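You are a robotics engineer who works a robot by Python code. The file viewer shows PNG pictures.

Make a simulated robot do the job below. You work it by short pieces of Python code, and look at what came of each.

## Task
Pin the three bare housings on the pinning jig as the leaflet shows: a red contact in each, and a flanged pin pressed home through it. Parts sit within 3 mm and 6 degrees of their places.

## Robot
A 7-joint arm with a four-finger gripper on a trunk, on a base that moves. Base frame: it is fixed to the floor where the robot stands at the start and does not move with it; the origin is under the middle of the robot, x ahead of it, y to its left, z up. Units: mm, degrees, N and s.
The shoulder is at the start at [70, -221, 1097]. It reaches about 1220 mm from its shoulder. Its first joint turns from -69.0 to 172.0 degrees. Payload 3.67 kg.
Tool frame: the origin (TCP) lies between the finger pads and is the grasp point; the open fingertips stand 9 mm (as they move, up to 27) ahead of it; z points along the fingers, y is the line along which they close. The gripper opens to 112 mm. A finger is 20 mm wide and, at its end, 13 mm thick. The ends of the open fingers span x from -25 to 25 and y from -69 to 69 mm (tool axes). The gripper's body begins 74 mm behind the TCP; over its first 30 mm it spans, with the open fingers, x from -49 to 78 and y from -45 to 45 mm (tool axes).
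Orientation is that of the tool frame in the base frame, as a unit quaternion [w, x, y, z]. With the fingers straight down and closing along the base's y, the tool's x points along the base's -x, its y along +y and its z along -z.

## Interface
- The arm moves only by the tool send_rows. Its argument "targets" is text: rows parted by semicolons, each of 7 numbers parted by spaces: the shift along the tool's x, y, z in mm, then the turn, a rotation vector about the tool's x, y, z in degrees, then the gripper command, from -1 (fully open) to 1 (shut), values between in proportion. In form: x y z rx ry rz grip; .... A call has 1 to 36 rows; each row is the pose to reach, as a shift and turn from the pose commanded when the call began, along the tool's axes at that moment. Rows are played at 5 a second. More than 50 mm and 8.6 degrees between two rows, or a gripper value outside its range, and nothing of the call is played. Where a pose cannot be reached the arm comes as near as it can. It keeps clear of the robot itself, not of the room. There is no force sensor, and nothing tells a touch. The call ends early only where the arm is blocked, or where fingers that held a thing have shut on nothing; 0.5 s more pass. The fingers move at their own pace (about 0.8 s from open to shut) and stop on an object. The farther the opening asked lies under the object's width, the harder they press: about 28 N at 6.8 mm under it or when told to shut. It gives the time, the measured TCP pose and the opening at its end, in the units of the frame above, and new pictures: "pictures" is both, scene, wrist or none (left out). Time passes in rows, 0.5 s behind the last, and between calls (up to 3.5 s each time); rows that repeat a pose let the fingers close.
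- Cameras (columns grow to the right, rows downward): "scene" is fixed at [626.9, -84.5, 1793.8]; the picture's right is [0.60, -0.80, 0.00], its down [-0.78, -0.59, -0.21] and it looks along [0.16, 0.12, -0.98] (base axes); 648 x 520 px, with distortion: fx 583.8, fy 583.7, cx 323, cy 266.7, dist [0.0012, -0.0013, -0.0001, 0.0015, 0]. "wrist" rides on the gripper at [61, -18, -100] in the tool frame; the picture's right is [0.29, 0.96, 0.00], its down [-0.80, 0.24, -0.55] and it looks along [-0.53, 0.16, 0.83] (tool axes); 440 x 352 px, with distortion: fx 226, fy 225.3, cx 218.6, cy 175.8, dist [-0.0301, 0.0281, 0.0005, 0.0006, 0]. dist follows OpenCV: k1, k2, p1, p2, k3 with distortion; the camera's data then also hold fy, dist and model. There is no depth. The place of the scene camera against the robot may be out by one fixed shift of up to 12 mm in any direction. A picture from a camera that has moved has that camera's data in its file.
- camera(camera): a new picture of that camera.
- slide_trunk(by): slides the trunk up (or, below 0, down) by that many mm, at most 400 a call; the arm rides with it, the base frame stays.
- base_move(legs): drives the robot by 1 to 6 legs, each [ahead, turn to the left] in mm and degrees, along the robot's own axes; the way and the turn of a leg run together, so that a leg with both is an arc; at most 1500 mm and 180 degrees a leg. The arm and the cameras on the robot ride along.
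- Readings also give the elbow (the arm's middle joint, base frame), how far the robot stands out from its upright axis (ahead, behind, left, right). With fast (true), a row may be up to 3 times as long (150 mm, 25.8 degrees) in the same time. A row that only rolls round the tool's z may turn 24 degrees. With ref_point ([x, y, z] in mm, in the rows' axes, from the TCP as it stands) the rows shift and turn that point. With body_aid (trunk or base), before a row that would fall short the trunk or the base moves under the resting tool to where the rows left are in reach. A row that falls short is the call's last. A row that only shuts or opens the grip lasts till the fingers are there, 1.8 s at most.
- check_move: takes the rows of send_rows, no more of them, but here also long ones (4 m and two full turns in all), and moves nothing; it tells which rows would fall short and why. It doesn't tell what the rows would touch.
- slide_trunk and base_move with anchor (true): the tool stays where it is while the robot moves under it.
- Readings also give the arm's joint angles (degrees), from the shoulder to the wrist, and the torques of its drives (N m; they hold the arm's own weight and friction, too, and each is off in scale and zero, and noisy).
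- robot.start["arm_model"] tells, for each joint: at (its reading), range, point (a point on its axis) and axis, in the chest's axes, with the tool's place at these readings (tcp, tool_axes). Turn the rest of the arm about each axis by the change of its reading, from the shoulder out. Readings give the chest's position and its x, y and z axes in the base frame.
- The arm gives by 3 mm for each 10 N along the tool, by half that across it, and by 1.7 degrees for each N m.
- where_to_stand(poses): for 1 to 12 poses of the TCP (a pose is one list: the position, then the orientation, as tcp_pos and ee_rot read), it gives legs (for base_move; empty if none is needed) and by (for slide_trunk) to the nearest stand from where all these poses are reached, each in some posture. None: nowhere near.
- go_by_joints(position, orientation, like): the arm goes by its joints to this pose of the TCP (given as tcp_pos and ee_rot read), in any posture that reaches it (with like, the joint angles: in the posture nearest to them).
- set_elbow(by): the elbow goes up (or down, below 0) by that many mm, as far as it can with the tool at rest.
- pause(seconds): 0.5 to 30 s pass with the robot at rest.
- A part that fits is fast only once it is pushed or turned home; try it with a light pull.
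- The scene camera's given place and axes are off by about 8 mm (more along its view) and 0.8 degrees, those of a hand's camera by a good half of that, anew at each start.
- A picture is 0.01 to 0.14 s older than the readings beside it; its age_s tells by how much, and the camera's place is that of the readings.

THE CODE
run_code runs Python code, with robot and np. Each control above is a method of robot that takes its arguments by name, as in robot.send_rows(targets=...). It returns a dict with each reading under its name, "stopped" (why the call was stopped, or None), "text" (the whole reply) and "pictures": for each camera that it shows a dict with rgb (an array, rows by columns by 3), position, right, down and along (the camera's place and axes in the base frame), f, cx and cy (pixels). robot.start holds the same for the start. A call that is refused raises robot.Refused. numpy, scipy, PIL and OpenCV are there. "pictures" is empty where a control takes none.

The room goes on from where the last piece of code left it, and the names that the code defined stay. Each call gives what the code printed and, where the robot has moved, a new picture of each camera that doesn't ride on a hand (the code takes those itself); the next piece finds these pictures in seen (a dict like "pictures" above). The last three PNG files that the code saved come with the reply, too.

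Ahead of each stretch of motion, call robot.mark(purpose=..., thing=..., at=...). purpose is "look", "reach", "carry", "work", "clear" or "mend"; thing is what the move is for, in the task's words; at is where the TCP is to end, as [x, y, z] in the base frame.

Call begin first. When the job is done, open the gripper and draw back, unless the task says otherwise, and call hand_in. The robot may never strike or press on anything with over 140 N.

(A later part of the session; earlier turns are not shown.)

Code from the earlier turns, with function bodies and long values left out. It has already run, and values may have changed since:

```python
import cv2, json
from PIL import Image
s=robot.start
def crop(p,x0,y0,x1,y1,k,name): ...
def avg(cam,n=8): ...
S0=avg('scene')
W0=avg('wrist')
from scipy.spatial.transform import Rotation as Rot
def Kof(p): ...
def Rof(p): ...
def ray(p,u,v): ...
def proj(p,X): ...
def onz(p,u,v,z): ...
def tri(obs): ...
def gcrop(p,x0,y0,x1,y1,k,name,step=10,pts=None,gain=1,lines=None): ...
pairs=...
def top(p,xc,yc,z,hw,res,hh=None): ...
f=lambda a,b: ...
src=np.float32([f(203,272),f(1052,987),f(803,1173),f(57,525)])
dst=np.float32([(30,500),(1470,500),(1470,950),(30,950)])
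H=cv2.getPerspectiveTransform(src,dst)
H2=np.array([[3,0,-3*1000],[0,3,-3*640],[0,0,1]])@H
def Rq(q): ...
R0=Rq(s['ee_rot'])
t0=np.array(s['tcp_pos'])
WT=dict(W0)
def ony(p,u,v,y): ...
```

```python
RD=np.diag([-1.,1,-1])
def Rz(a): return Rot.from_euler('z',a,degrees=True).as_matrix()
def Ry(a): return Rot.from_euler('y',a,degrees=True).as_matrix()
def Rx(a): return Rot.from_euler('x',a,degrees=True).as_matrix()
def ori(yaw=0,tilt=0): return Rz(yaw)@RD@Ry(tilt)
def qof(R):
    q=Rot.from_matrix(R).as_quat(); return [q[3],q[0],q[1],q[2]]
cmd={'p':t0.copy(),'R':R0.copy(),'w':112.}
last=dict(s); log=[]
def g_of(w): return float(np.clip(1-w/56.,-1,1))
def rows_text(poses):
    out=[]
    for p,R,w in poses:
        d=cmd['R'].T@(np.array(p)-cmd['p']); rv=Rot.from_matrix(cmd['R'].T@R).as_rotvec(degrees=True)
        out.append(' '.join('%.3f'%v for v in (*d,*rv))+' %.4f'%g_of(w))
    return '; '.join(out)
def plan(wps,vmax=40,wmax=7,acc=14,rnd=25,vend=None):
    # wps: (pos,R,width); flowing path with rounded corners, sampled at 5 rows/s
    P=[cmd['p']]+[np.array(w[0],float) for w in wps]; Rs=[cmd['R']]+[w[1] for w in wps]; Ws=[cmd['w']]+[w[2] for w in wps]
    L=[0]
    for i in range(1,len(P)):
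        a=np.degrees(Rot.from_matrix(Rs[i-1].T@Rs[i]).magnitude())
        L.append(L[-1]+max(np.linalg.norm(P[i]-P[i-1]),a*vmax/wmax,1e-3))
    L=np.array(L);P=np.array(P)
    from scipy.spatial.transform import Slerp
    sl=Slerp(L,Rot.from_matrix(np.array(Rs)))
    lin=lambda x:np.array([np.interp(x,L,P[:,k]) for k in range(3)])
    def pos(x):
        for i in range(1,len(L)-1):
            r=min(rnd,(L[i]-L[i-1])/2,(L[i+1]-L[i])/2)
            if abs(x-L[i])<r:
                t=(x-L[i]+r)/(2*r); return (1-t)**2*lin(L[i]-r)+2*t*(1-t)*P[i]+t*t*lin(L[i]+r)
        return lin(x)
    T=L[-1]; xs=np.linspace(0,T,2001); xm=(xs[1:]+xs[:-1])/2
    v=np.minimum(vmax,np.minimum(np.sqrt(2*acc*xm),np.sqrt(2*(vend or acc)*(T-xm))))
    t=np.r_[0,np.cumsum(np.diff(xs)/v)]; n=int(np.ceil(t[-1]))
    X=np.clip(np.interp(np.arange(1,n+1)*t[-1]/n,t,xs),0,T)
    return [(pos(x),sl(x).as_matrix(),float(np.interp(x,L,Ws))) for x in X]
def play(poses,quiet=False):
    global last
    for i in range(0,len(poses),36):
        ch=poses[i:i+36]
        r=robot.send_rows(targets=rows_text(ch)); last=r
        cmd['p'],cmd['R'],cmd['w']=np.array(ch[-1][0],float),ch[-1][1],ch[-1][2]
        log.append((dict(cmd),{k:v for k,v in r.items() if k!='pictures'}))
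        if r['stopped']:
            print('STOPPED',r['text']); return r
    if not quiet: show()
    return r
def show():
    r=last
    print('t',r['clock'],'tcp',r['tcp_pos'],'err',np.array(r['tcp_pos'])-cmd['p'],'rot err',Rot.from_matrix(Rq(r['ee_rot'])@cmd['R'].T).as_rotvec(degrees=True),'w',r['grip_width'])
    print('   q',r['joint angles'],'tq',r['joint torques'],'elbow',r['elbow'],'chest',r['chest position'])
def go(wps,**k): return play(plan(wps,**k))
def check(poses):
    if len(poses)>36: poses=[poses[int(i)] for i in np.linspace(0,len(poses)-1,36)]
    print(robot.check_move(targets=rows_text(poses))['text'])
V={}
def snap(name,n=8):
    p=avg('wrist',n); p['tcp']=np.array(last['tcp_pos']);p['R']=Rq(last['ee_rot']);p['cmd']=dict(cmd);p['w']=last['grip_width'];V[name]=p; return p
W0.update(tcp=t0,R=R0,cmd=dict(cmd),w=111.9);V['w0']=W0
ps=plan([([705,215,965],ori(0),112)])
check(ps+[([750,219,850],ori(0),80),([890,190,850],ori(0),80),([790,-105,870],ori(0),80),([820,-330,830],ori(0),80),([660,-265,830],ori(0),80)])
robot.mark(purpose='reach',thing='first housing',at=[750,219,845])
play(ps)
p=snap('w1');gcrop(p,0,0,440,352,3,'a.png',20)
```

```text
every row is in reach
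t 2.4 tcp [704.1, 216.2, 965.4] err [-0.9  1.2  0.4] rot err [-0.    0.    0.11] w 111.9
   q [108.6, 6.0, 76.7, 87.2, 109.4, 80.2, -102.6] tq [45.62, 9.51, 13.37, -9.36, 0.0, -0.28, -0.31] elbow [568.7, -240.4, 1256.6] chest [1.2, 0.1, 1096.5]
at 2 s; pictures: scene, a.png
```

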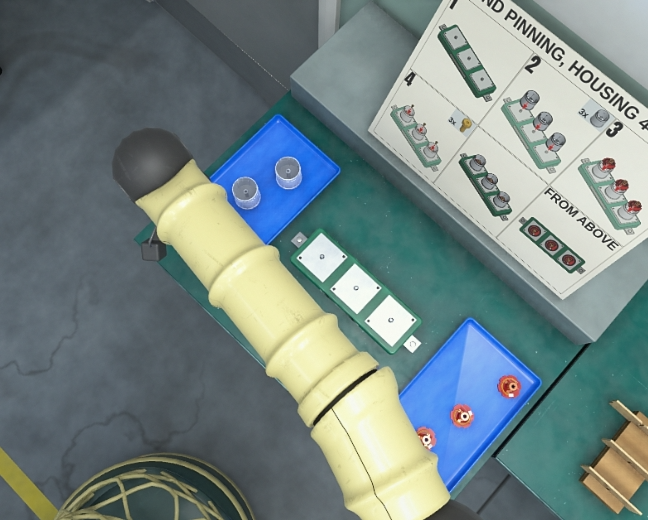

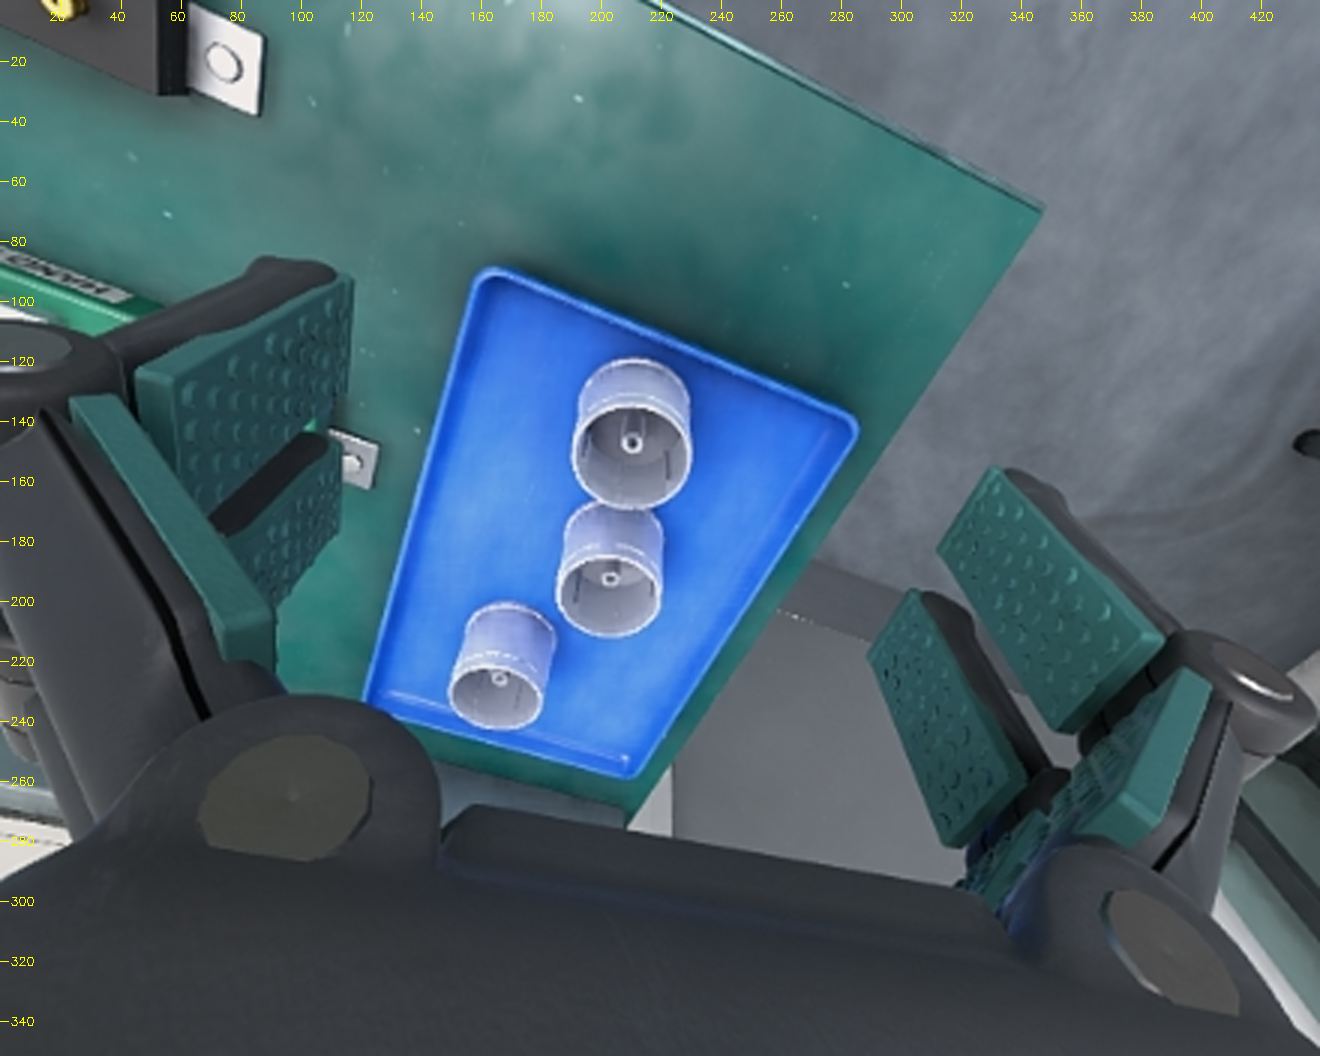

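```python
p=snap('w1',20)
gcrop(p,140,110,250,250,8,'a.png',10)
gcrop(S0,205,150,310,248,11,'b.png',10,gain=.7)
for k,uv in dict(h1post=(210.3,147),h2post=(203.2,192.5),h1rim=(210.3,152),h2rim=(202.5,198.5),tabbolt=(117.3,154),tablecorner=(348,70)).items():
    print(k,*tri([(p,*uv),(W0,*pairs[k][1])]),'|',*tri([(p,*uv),(S0,*pairs[k][0])]))
for v in V.values():
    print(v['R'].T@(v['position']-v['tcp']), (Rof(v)@v['R']).round(4).tolist())
```

```text
h1post [754.1  221.21 833.97] [array([-0., -0.]), array([0., 0.])] | [749.83 218.15 838.83] [array([-1.8, -2.1]), array([-0.7, -1.7])]
h2post [819.59 229.43 833.05] [array([-0.4, -0.3]), array([0.2, 0.2])] | [814.   226.51 838.67] [array([-1.8, -1.4]), array([-0.9, -1.4])]
h1rim [753.75 221.59 846.62] [array([0.1, 0. ]), array([-0., -0.])] | [750.36 218.79 849.93] [array([-1.7, -1.9]), array([-0.7, -1.5])]
h2rim [818.36 229.48 847.13] [array([-0., -0.]), array([0., 0.])] | [814.61 226.45 849.91] [array([-1.8, -1.4]), array([-1. , -1.4])]
tabbolt [816.56 108.17 798.82] [array([-0.8, -0. ]), array([ 0.5, -0. ])] | [810.26 107.42 801.61] [array([-2. , -3.3]), array([-0.2, -2.7])]
tablecorner [639.29 341.92 797.91] [array([-0.5, -0.4]), array([0.3, 0.2])] | [636.27 315.51 846.3 ] [array([ 1.9, -4.8]), array([ 1.2, -2. ])]
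[ 60.64 -17.78 -99.72] [[0.2854, 0.9584, -0.0012], [-0.7991, 0.2373, -0.5524], [-0.5292, 0.1586, 0.8336]]
[ 61.44 -18.68 -98.  ] [[0.2853, 0.9584, -0.0007], [-0.7982, 0.2372, -0.5537], [-0.5305, 0.1585, 0.8327]]
at 2 s; pictures: a.png, b.png
```

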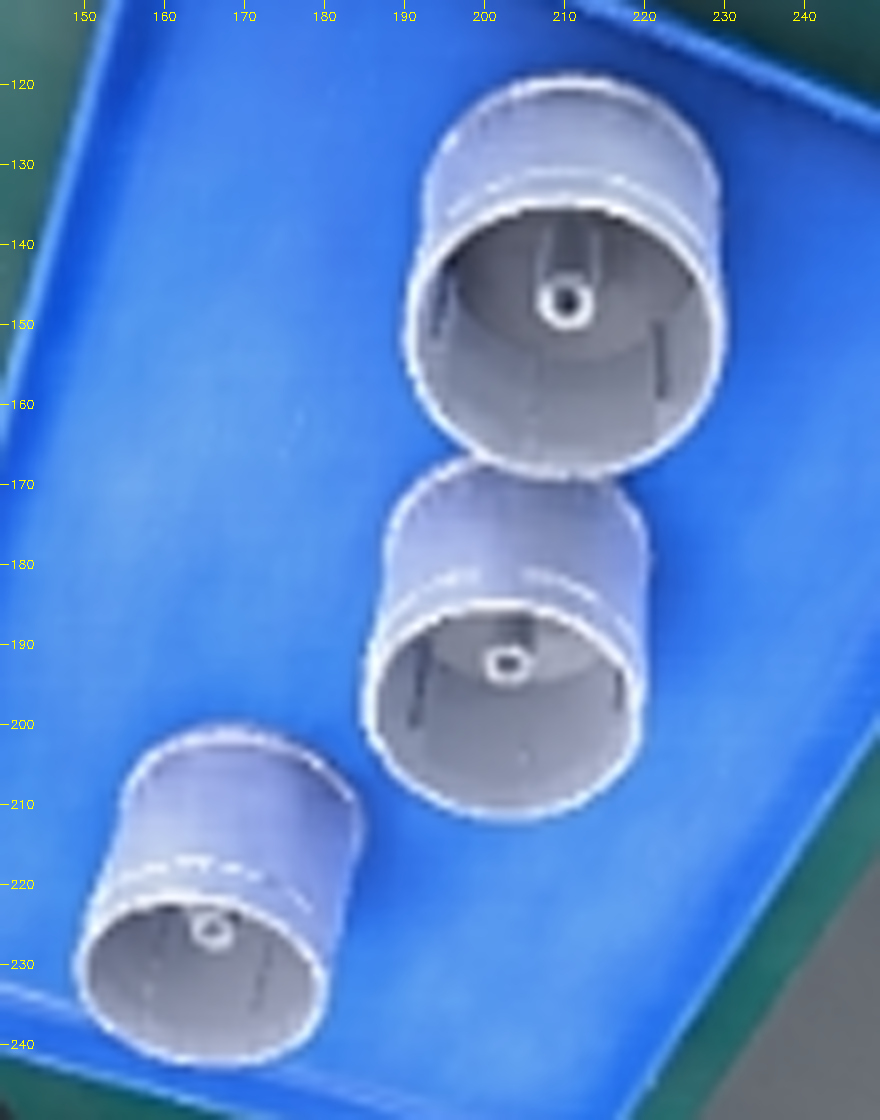

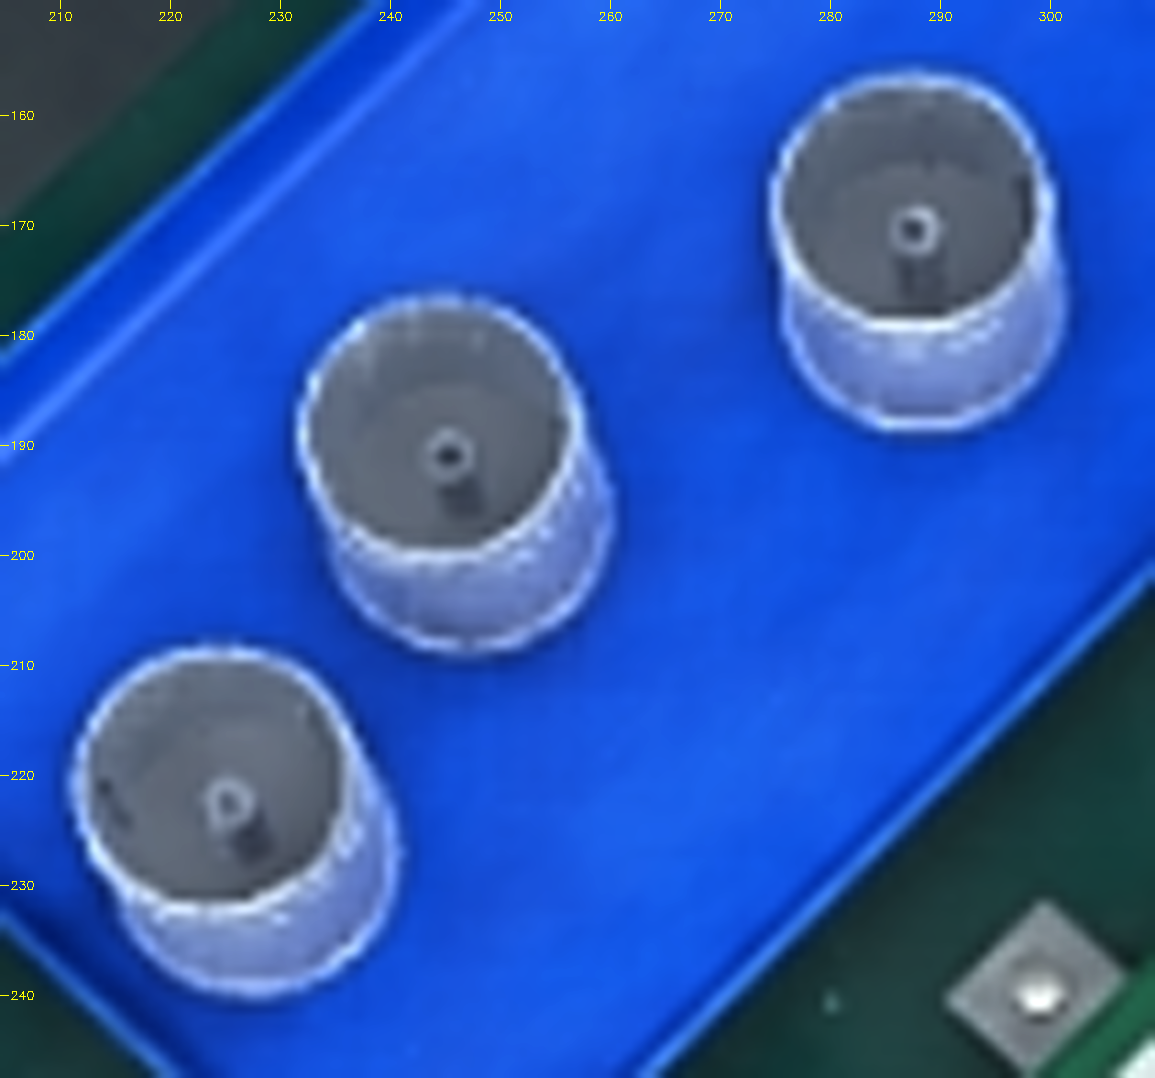

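```python
go([([752,221,893],ori(0),80)])
p=snap('w2',20)
for v in V.values():
    print(v['position'],v['R'].T@(v['position']-v['tcp']), v['cmd']['R'].T@(v['position']-v['cmd']['p']),(Rof(v)@v['cmd']['R']).round(4).tolist())
gcrop(p,0,0,440,352,3,'a.png',20)
gcrop(p,160,75,265,210,9,'b.png',10)
```

```text
t 3.7 tcp [751.7, 219.9, 892.2] err [-0.3 -1.1 -0.8] rot err [0.23 0.   0.  ] w 79.9
   q [103.3, 3.7, 73.8, 80.2, 106.2, 77.4, -107.2] tq [49.74, 6.23, 14.15, -9.01, -0.12, -0.39, -0.23] elbow [577.9, -220.4, 1212.0] chest [1.3, 0.2, 1096.5]
[ 420.5  223.4 1163.1] [ 60.64 -17.78 -99.72] [ 60.64 -17.78 -99.72] [[0.2854, 0.9584, -0.0012], [-0.7991, 0.2373, -0.5524], [-0.5292, 0.1586, 0.8336]]
[ 642.7  197.4 1063.4] [ 61.44 -18.68 -98.  ] [ 62.3 -17.6 -98.4] [[0.2872, 0.9579, -0.0007], [-0.7977, 0.2388, -0.5537], [-0.5302, 0.1596, 0.8327]]
[691.3 202.2 991.9] [ 60.4  -17.3  -99.77] [ 60.7 -18.8 -98.9] [[0.2865, 0.9581, -0.003], [-0.7972, 0.2367, -0.5554], [-0.5314, 0.1615, 0.8316]]
at 4 s; pictures: scene, a.png, b.png
```

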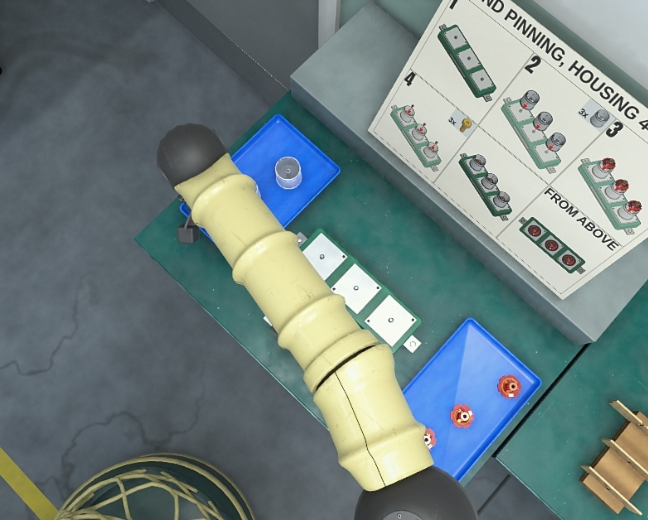

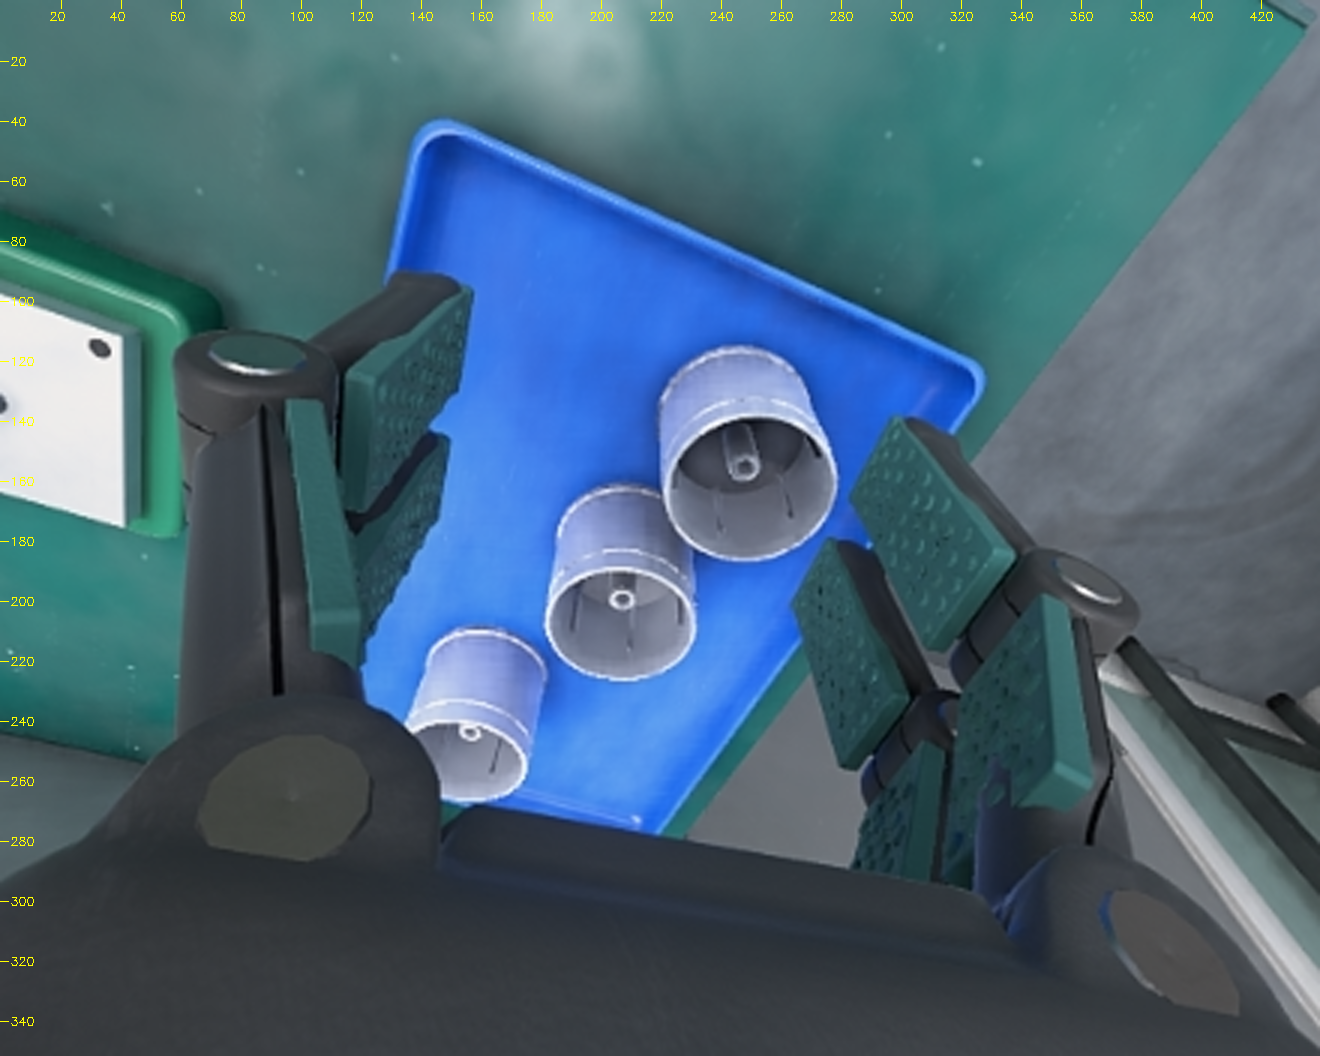

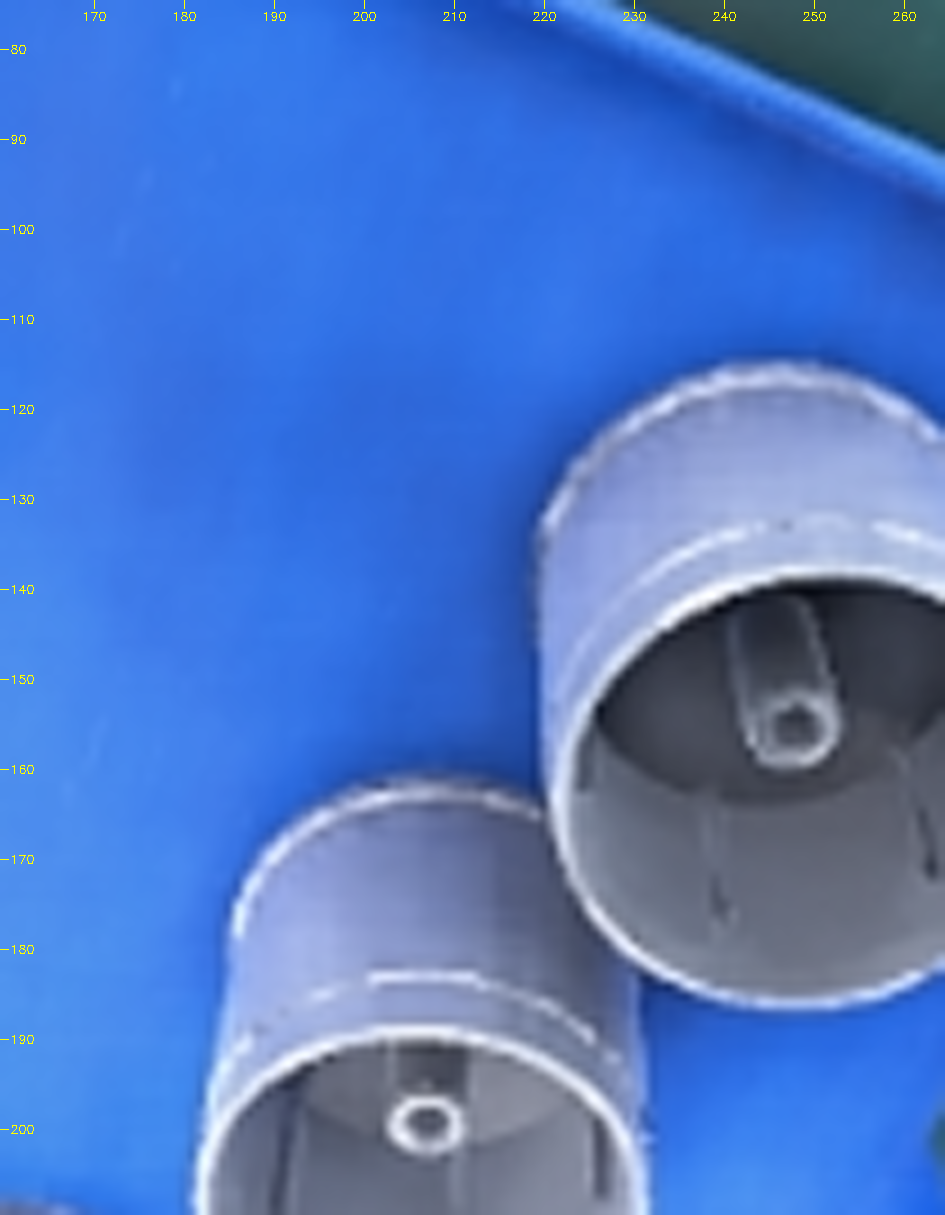

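```python
from scipy.ndimage import map_coordinates, gaussian_filter
from scipy.optimize import minimize
def samp(img,uv,order=1):
    if img.ndim==2: return map_coordinates(img,[uv[:,1],uv[:,0]],order=order,mode='nearest')
    return np.stack([samp(img[...,c],uv,order) for c in range(img.shape[2])],1)
def circ(c,r,n=90,a0=0,a1=360):
    a=np.radians(np.linspace(a0,a1,n,endpoint=False)); return np.array(c,float)+np.stack([r*np.cos(a),r*np.sin(a),0*a],1)
def fit_rim(p,c,r,ch=0):
    x=np.array([c[0],c[1],r],float)
    for sg in(2,1,.5):
        g=gaussian_filter(p['f32'][...,ch],sg)-gaussian_filter(p['f32'][...,ch],sg*2+1)
        f=lambda x:-samp(g,proj(p,circ([x[0],x[1],c[2]],x[2],180))).mean()
        x=minimize(f,x,method='Nelder-Mead',options=dict(initial_simplex=np.vstack([x,x+np.eye(3)*.8]),xatol=.005,fatol=.001)).x
    return x
H0=[(753.5,221.5),(818.4,229.5),(894,191.5)]
rimobs={}
for i,h in enumerate(H0):
    obs=[]
    for n in('w0','w1','w2'):
        if n=='w0' and i==2: continue
        x=fit_rim(V[n],[*h,847],20.3); uv=proj(V[n],[x[0],x[1],847])[0]; obs.append((V[n],*uv)); rimobs[i,n]=uv
        print(i,n,x)
    print(tri(obs))
for uv in[(224.1,220.1),(244.7,188.4),(287.3,167.8)]:
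    c=onz(S0,*uv,847);print(fit_rim(S0,c,20.3))
def unwrap(p,c,r,z0,z1,res=.2):
    a=np.radians(np.arange(180,-180,-.25)); z=np.arange(z1,z0,-res); A,Z=np.meshgrid(a,z)
    uv=proj(p,np.stack([c[0]+r*np.cos(A.ravel()),c[1]+r*np.sin(A.ravel()),Z.ravel()],1)).astype(np.float32)
    im=cv2.remap(p['rgb'],uv[:,0].reshape(A.shape),uv[:,1].reshape(A.shape),cv2.INTER_CUBIC)
    for d in range(-165,180,15):
        x=int((180-d)*4);cv2.line(im,(x,0),(x,8),(255,255,0));cv2.putText(im,str(d),(x-12,20),0,.4,(255,255,0))
    for zz in range(int(z0)//5*5+5,int(z1),5):
        y=int((z1-zz)/res);cv2.putText(im,str(zz),(10,y+4),0,.4,(255,255,0));cv2.line(im,(0,y),(8,y),(255,255,0))
    return im
ims=[]
for i,h in enumerate(H0):
    x=fit_rim(V['w2'],[*h,847],20.3); ims.append(unwrap(V['w2'],x,19,798,850))
x=fit_rim(V['w1'],[*H0[2],847],20.3); ims.append(unwrap(V['w1'],x,19,798,850))
Image.fromarray(np.vstack(ims)).save('a.png')
gcrop(V['w2'],210,108,288,194,12,'b.png',10,gain=1.2)
ims=[top(S0,*onz(S0,*uv,806)[:2],806,25,.1) for uv in[(424,438.7),(461.7,415.7),(508.9,386.2)]]
Image.fromarray(np.hstack(ims)).save('c.png')
```

```text
0 w0 [753.61 221.16  20.79]
0 w1 [753.98 221.27  20.73]
0 w2 [753.47 228.58  21.12]
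(array([750.87, 223.17, 851.54]), [array([0.8, 0.9]), array([ 2.4, -0. ]), array([-6.2, -2.6])])
1 w0 [818.46 229.05  20.79]
1 w1 [818.59 229.4   20.75]
1 w2 [819.17 229.96  20.83]
(array([818.21, 229.39, 847.57]), [array([0.1, 0.2]), array([0. , 0.1]), array([-0.4, -0.5])])
2 w1 [892.07 194.23  20.6 ]
2 w2 [893.02 194.62  20.75]
(array([888.53, 194.53, 850.15]), [array([0.2, 0.1]), array([-0.2, -0.1])])
[748.82 216.49  20.8 ]
[813.73 224.72  20.92]
[887.17 189.08  20.73]
at 4 s; pictures: a.png, b.png, c.png
```

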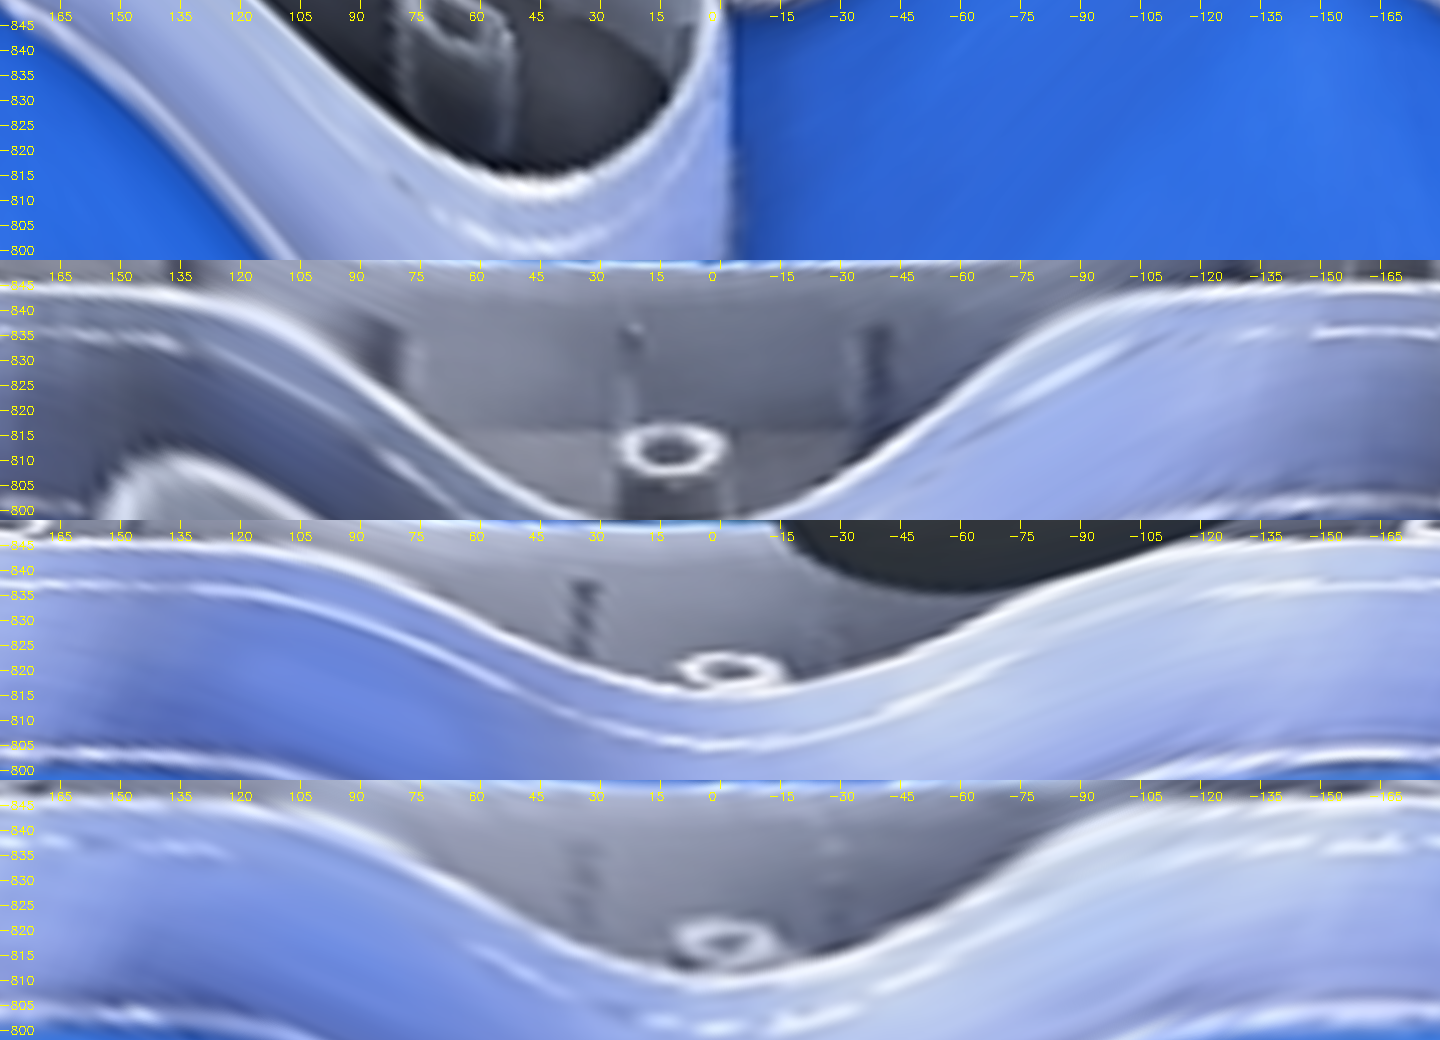

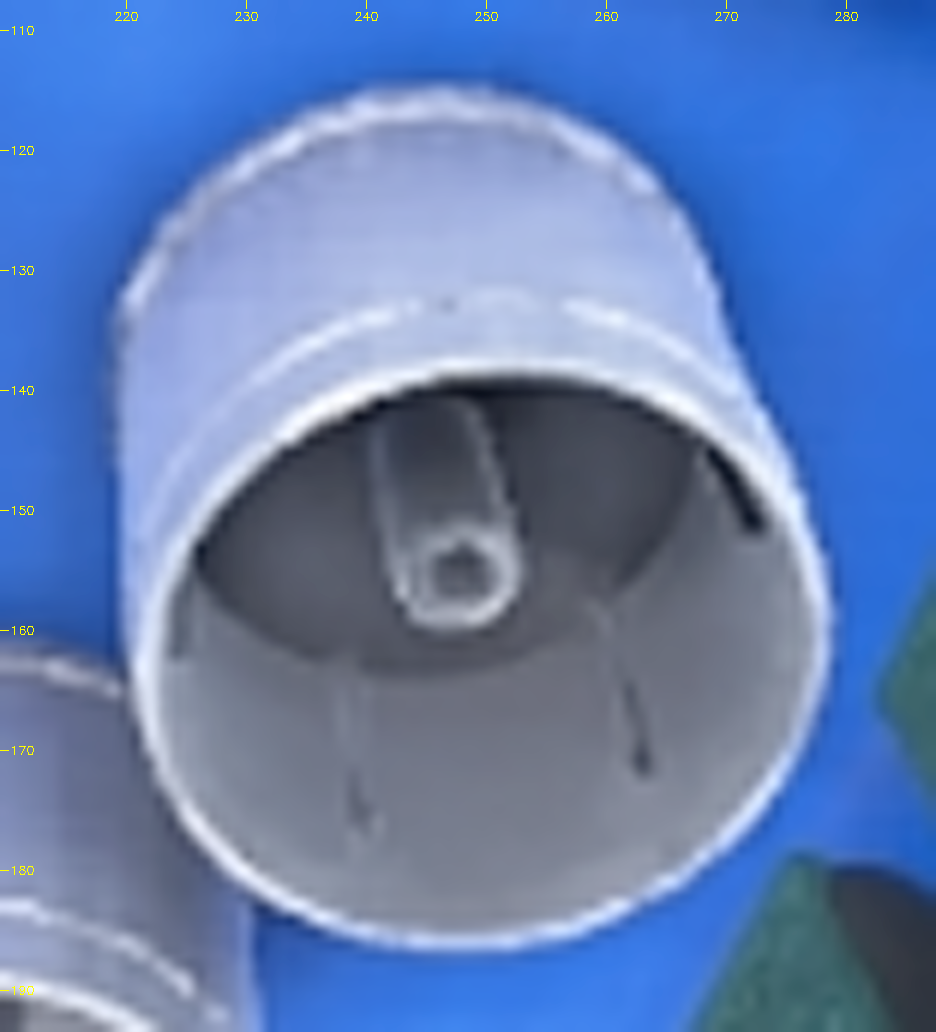

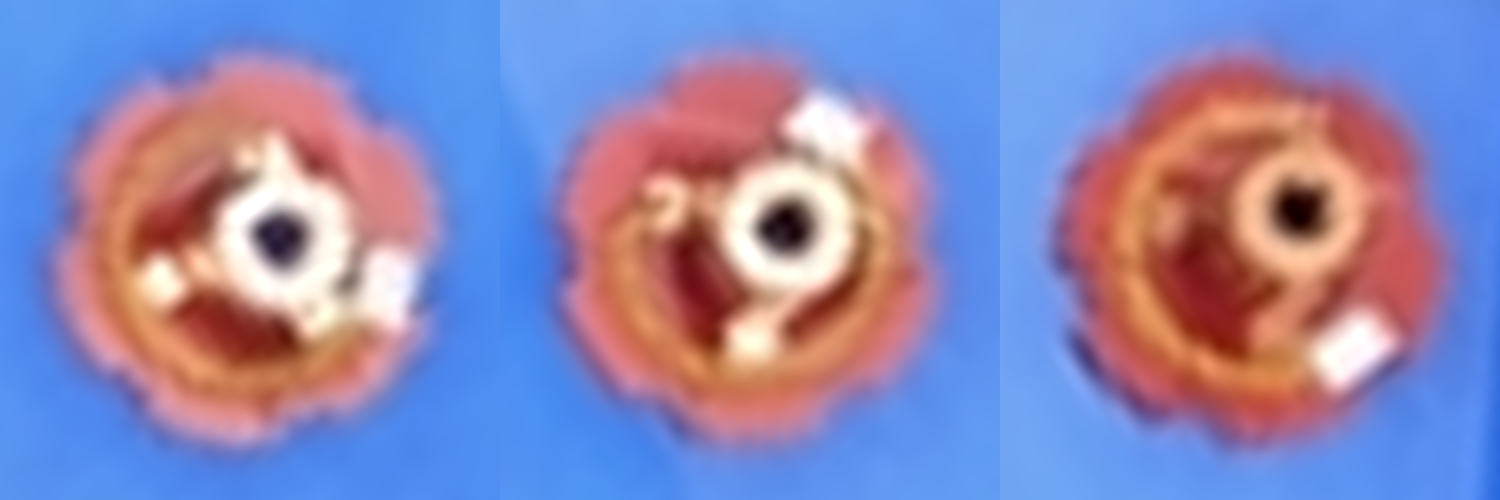

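```python
p=snap('w2',20)
c=onz(p,249.5,162.3,847.3);x=fit_rim(p,c,20.7);print(c,x)
print('post',[onz(p,247.7,155.3,z) for z in(833,835)])
ims=[unwrap(p,x,19.3,798,850)]
x2=fit_rim(p,[819,230,847.3],20.7);ims.append(unwrap(p,x2,19.3,798,850))
ims.append(unwrap(V['w1'],fit_rim(V['w1'],[754,221,847.3],20.7),19.3,798,850))
Image.fromarray(np.vstack(ims)).save('a.png')
pts=np.vstack([proj(p,circ([x[0],x[1],z],r,60)) for z,r in[(847.3,21.3),(803,22),(834.3,3.6),(816,19.7)]])
gcrop(p,210,108,288,194,12,'b.png',10,pts=pts)
Image.fromarray(np.hstack([top(V[n],800,220,812,120,.5,150) for n in('w1','w2')])).save('c.png')
```

```text
[765.64 248.76 847.3 ] [766.52 249.25  20.8 ]
post [array([767.34, 249.66, 833.  ]), array([766.38, 249.06, 835.  ])]
at 4 s; pictures: a.png, b.png, c.png
```

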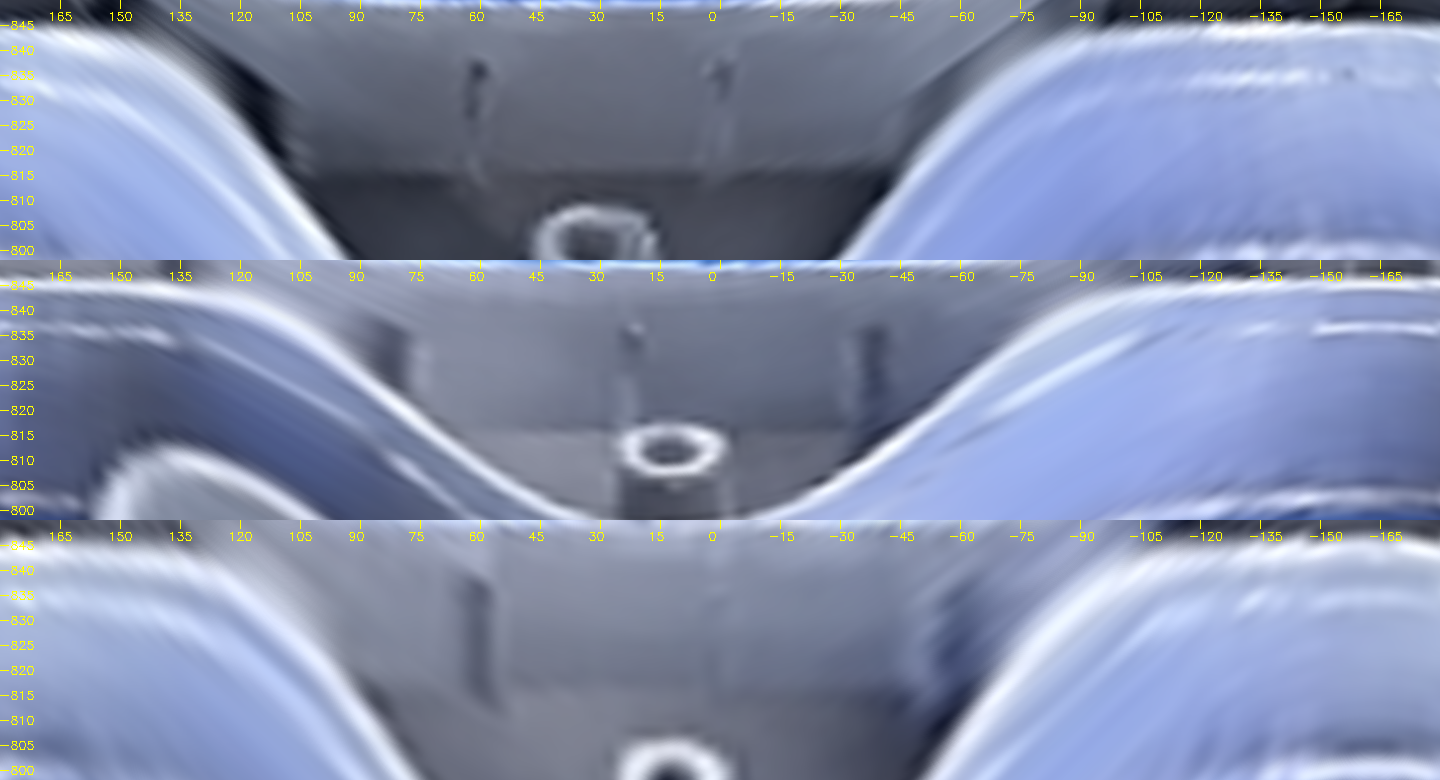

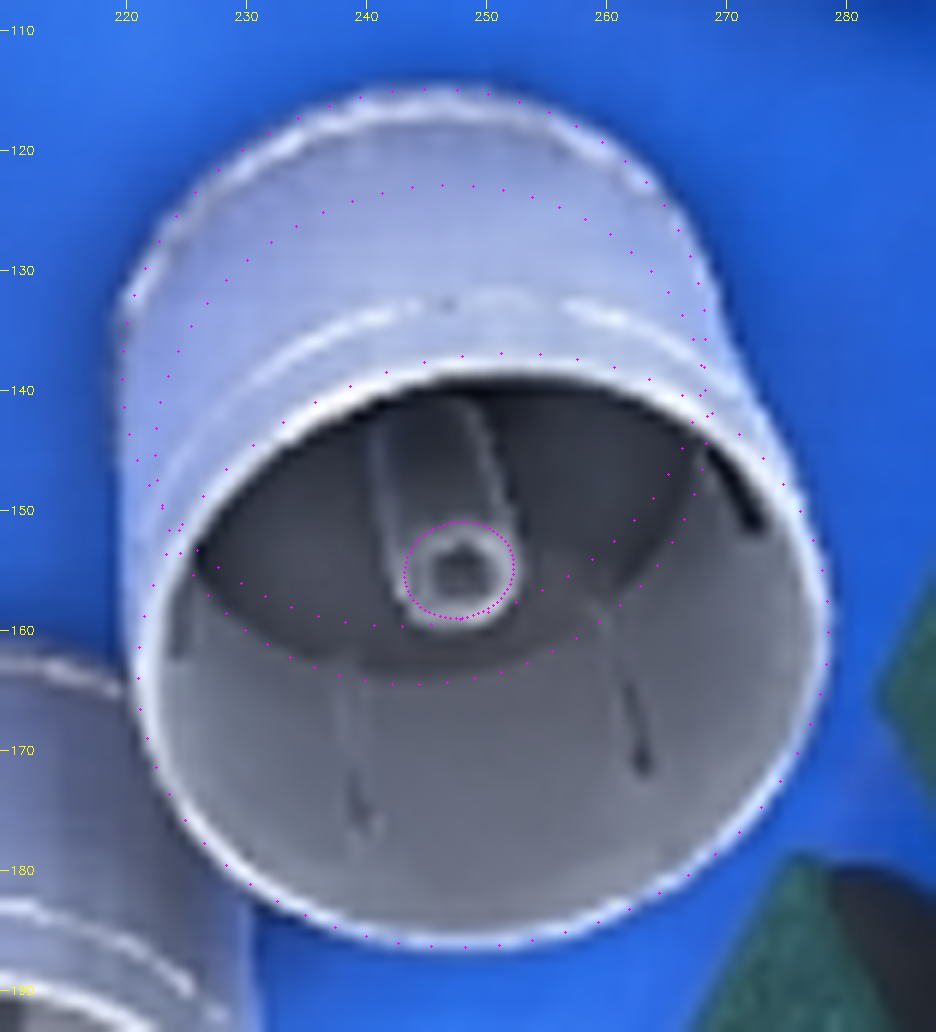

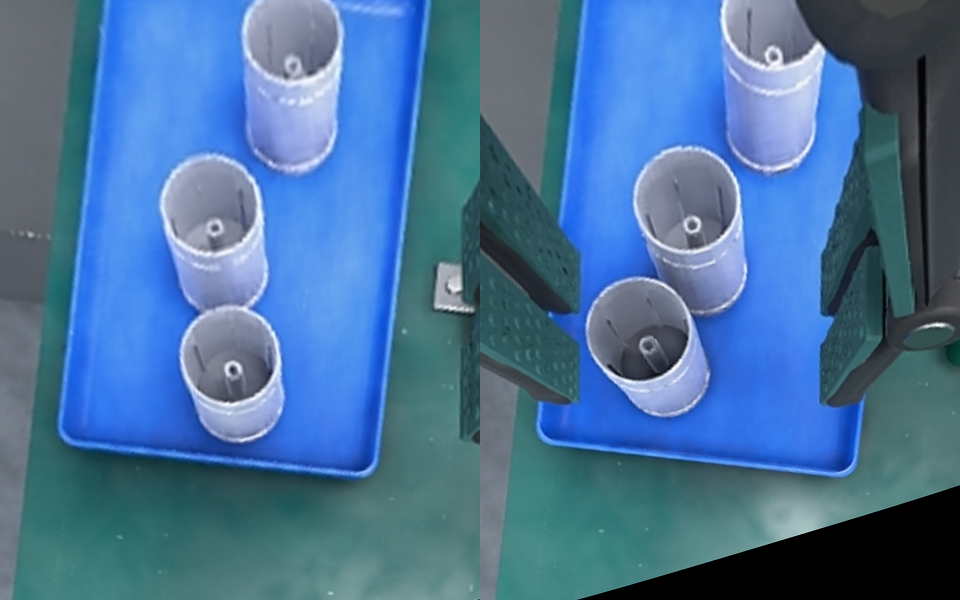

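```python
def toolcam(p):
    q=dict(p); q['position']=np.array([60.8,-17.9,-99.2])
    for k in('right','down','along'): q[k]=WT[k]
    return q
print([ony(toolcam(p),*uv,y) for uv,y in[((157,96),-40),((153,128),-40),((298,139),40),((282.5,165),40)]])
robot.mark(purpose='reach',thing='first housing',at=[766.3,249,841])
go([([766.3,249,880],ori(-22),72),([766.3,249,841],ori(-22),66)],rnd=14)
p=snap('w3',12)
x=fit_rim(p,[766.3,249,847.3],20.7);print(x, p['R'].T@(np.array([x[0],x[1],847.3])-p['tcp']))
gcrop(p,0,0,440,352,3,'a.png',20,pts=proj(p,circ([x[0],x[1],847.3],x[2])))
```

```text
[array([ 23.02, -40.  ,  21.48]), array([  3.78, -40.  ,  23.55]), array([23.16, 40.  , 17.69]), array([ 4.12, 40.  , 19.7 ])]
t 5.6 tcp [765.6, 248.1, 840.3] err [-0.7 -0.9 -0.7] rot err [ 0.07  0.34 -0.37] w 66.9
   q [100.6, -0.6, 70.6, 74.7, 106.2, 74.4, -86.5] tq [48.82, 6.92, 12.21, -8.27, -0.29, -0.13, -0.25] elbow [583.5, -182.0, 1182.3] chest [1.3, 0.1, 1096.5]
[764.62 249.12  20.62] [ 1.34  0.56 -6.99]
at 6 s; pictures: scene, a.png
```

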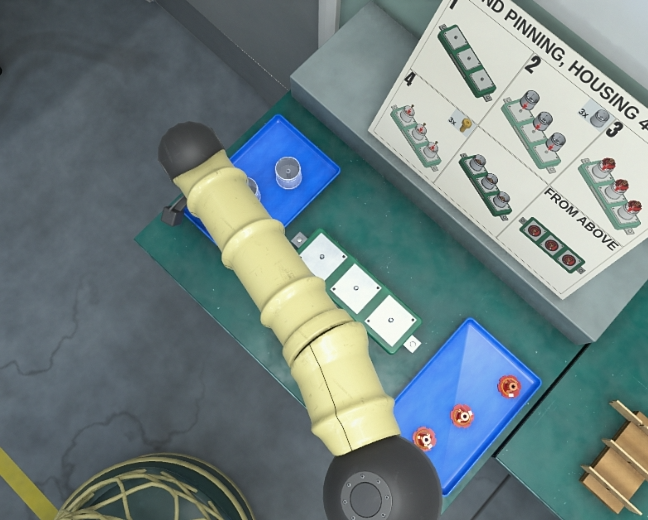

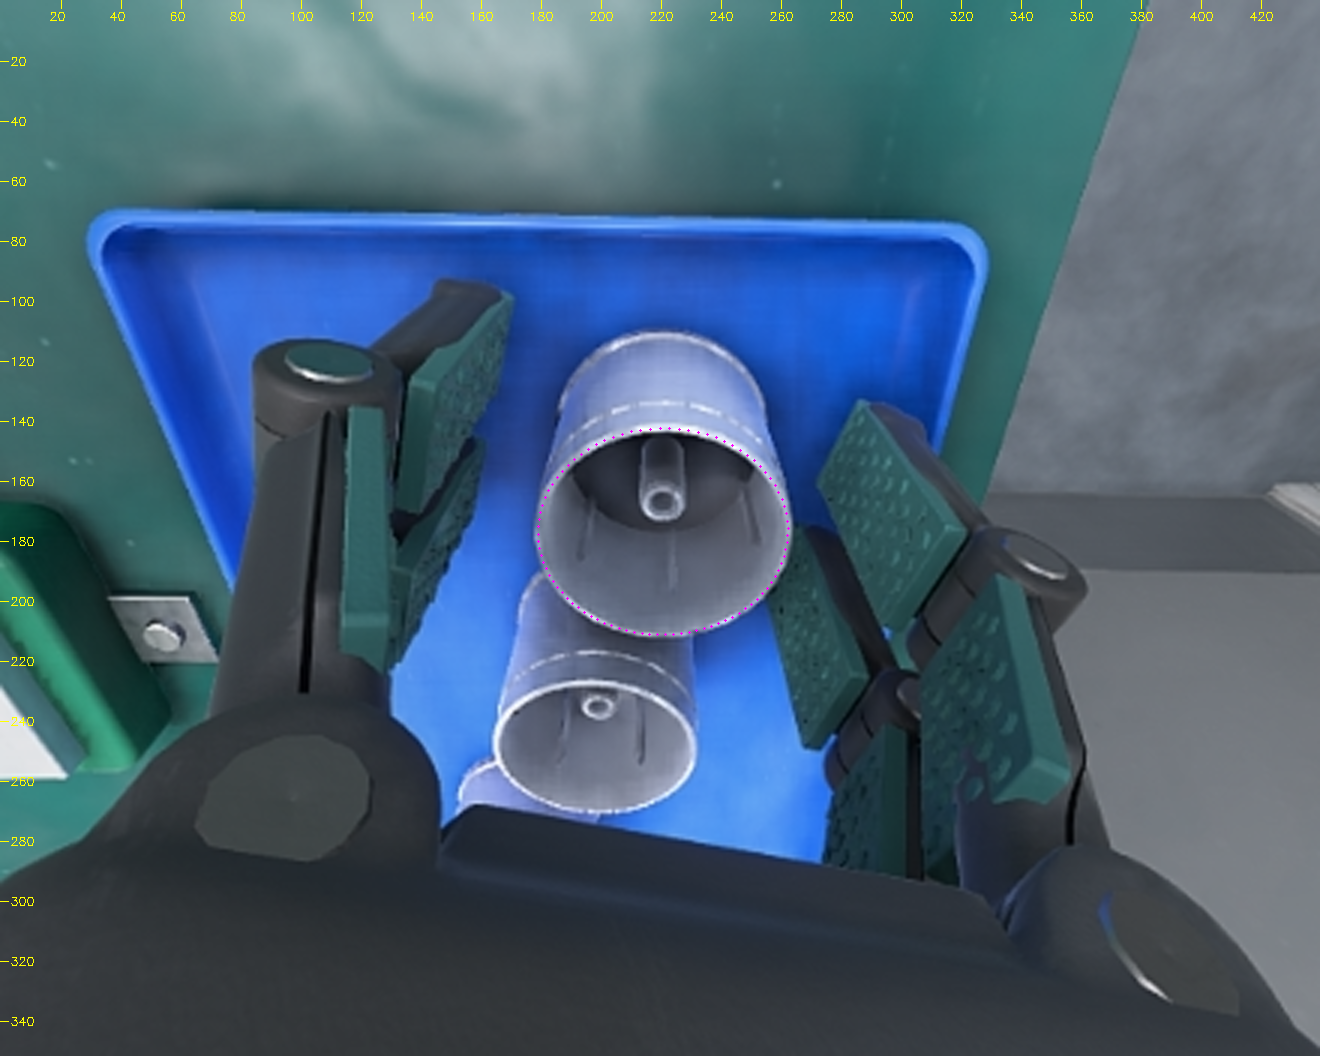

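```python
def grip(w,n=1): return play([(cmd['p'],cmd['R'],w)]*n)
grip(30)
p=snap('w4',12)
robot.mark(purpose='carry',thing='first housing',at=[790,-102,862])
go([([766.3,249,905],ori(-22),30),([762,30,905],ori(-8),30)],rnd=25)
p=snap('w5',12)
gcrop(V['w4'],0,0,440,352,2,'b.png',20)
gcrop(p,0,0,440,352,3,'a.png',20)
```

```text
t 6.1 tcp [766.0, 247.9, 840.0] err [-0.3 -1.1 -1. ] rot err [ 0.07  0.34 -0.15] w 42.7
   q [100.6, -0.6, 70.6, 74.7, 106.2, 74.4, -86.6] tq [47.89, 7.13, 12.81, -9.3, -0.04, -0.4, -0.1] elbow [583.5, -182.0, 1182.3] chest [1.2, 0.1, 1096.5]
t 8.7 tcp [762.4, 28.2, 906.3] err [ 0.4 -1.8  1.3] rot err [ 0.24  0.21 -0.02] w 42.7
   q [106.8, 22.7, 70.6, 93.9, 105.3, 76.5, -105.2] tq [47.43, 4.65, 13.94, -8.77, -0.17, -0.55, -0.36] elbow [544.1, -388.4, 1232.3] chest [1.3, 0.0, 1097.0]
at 9 s; pictures: scene, b.png, a.png
```

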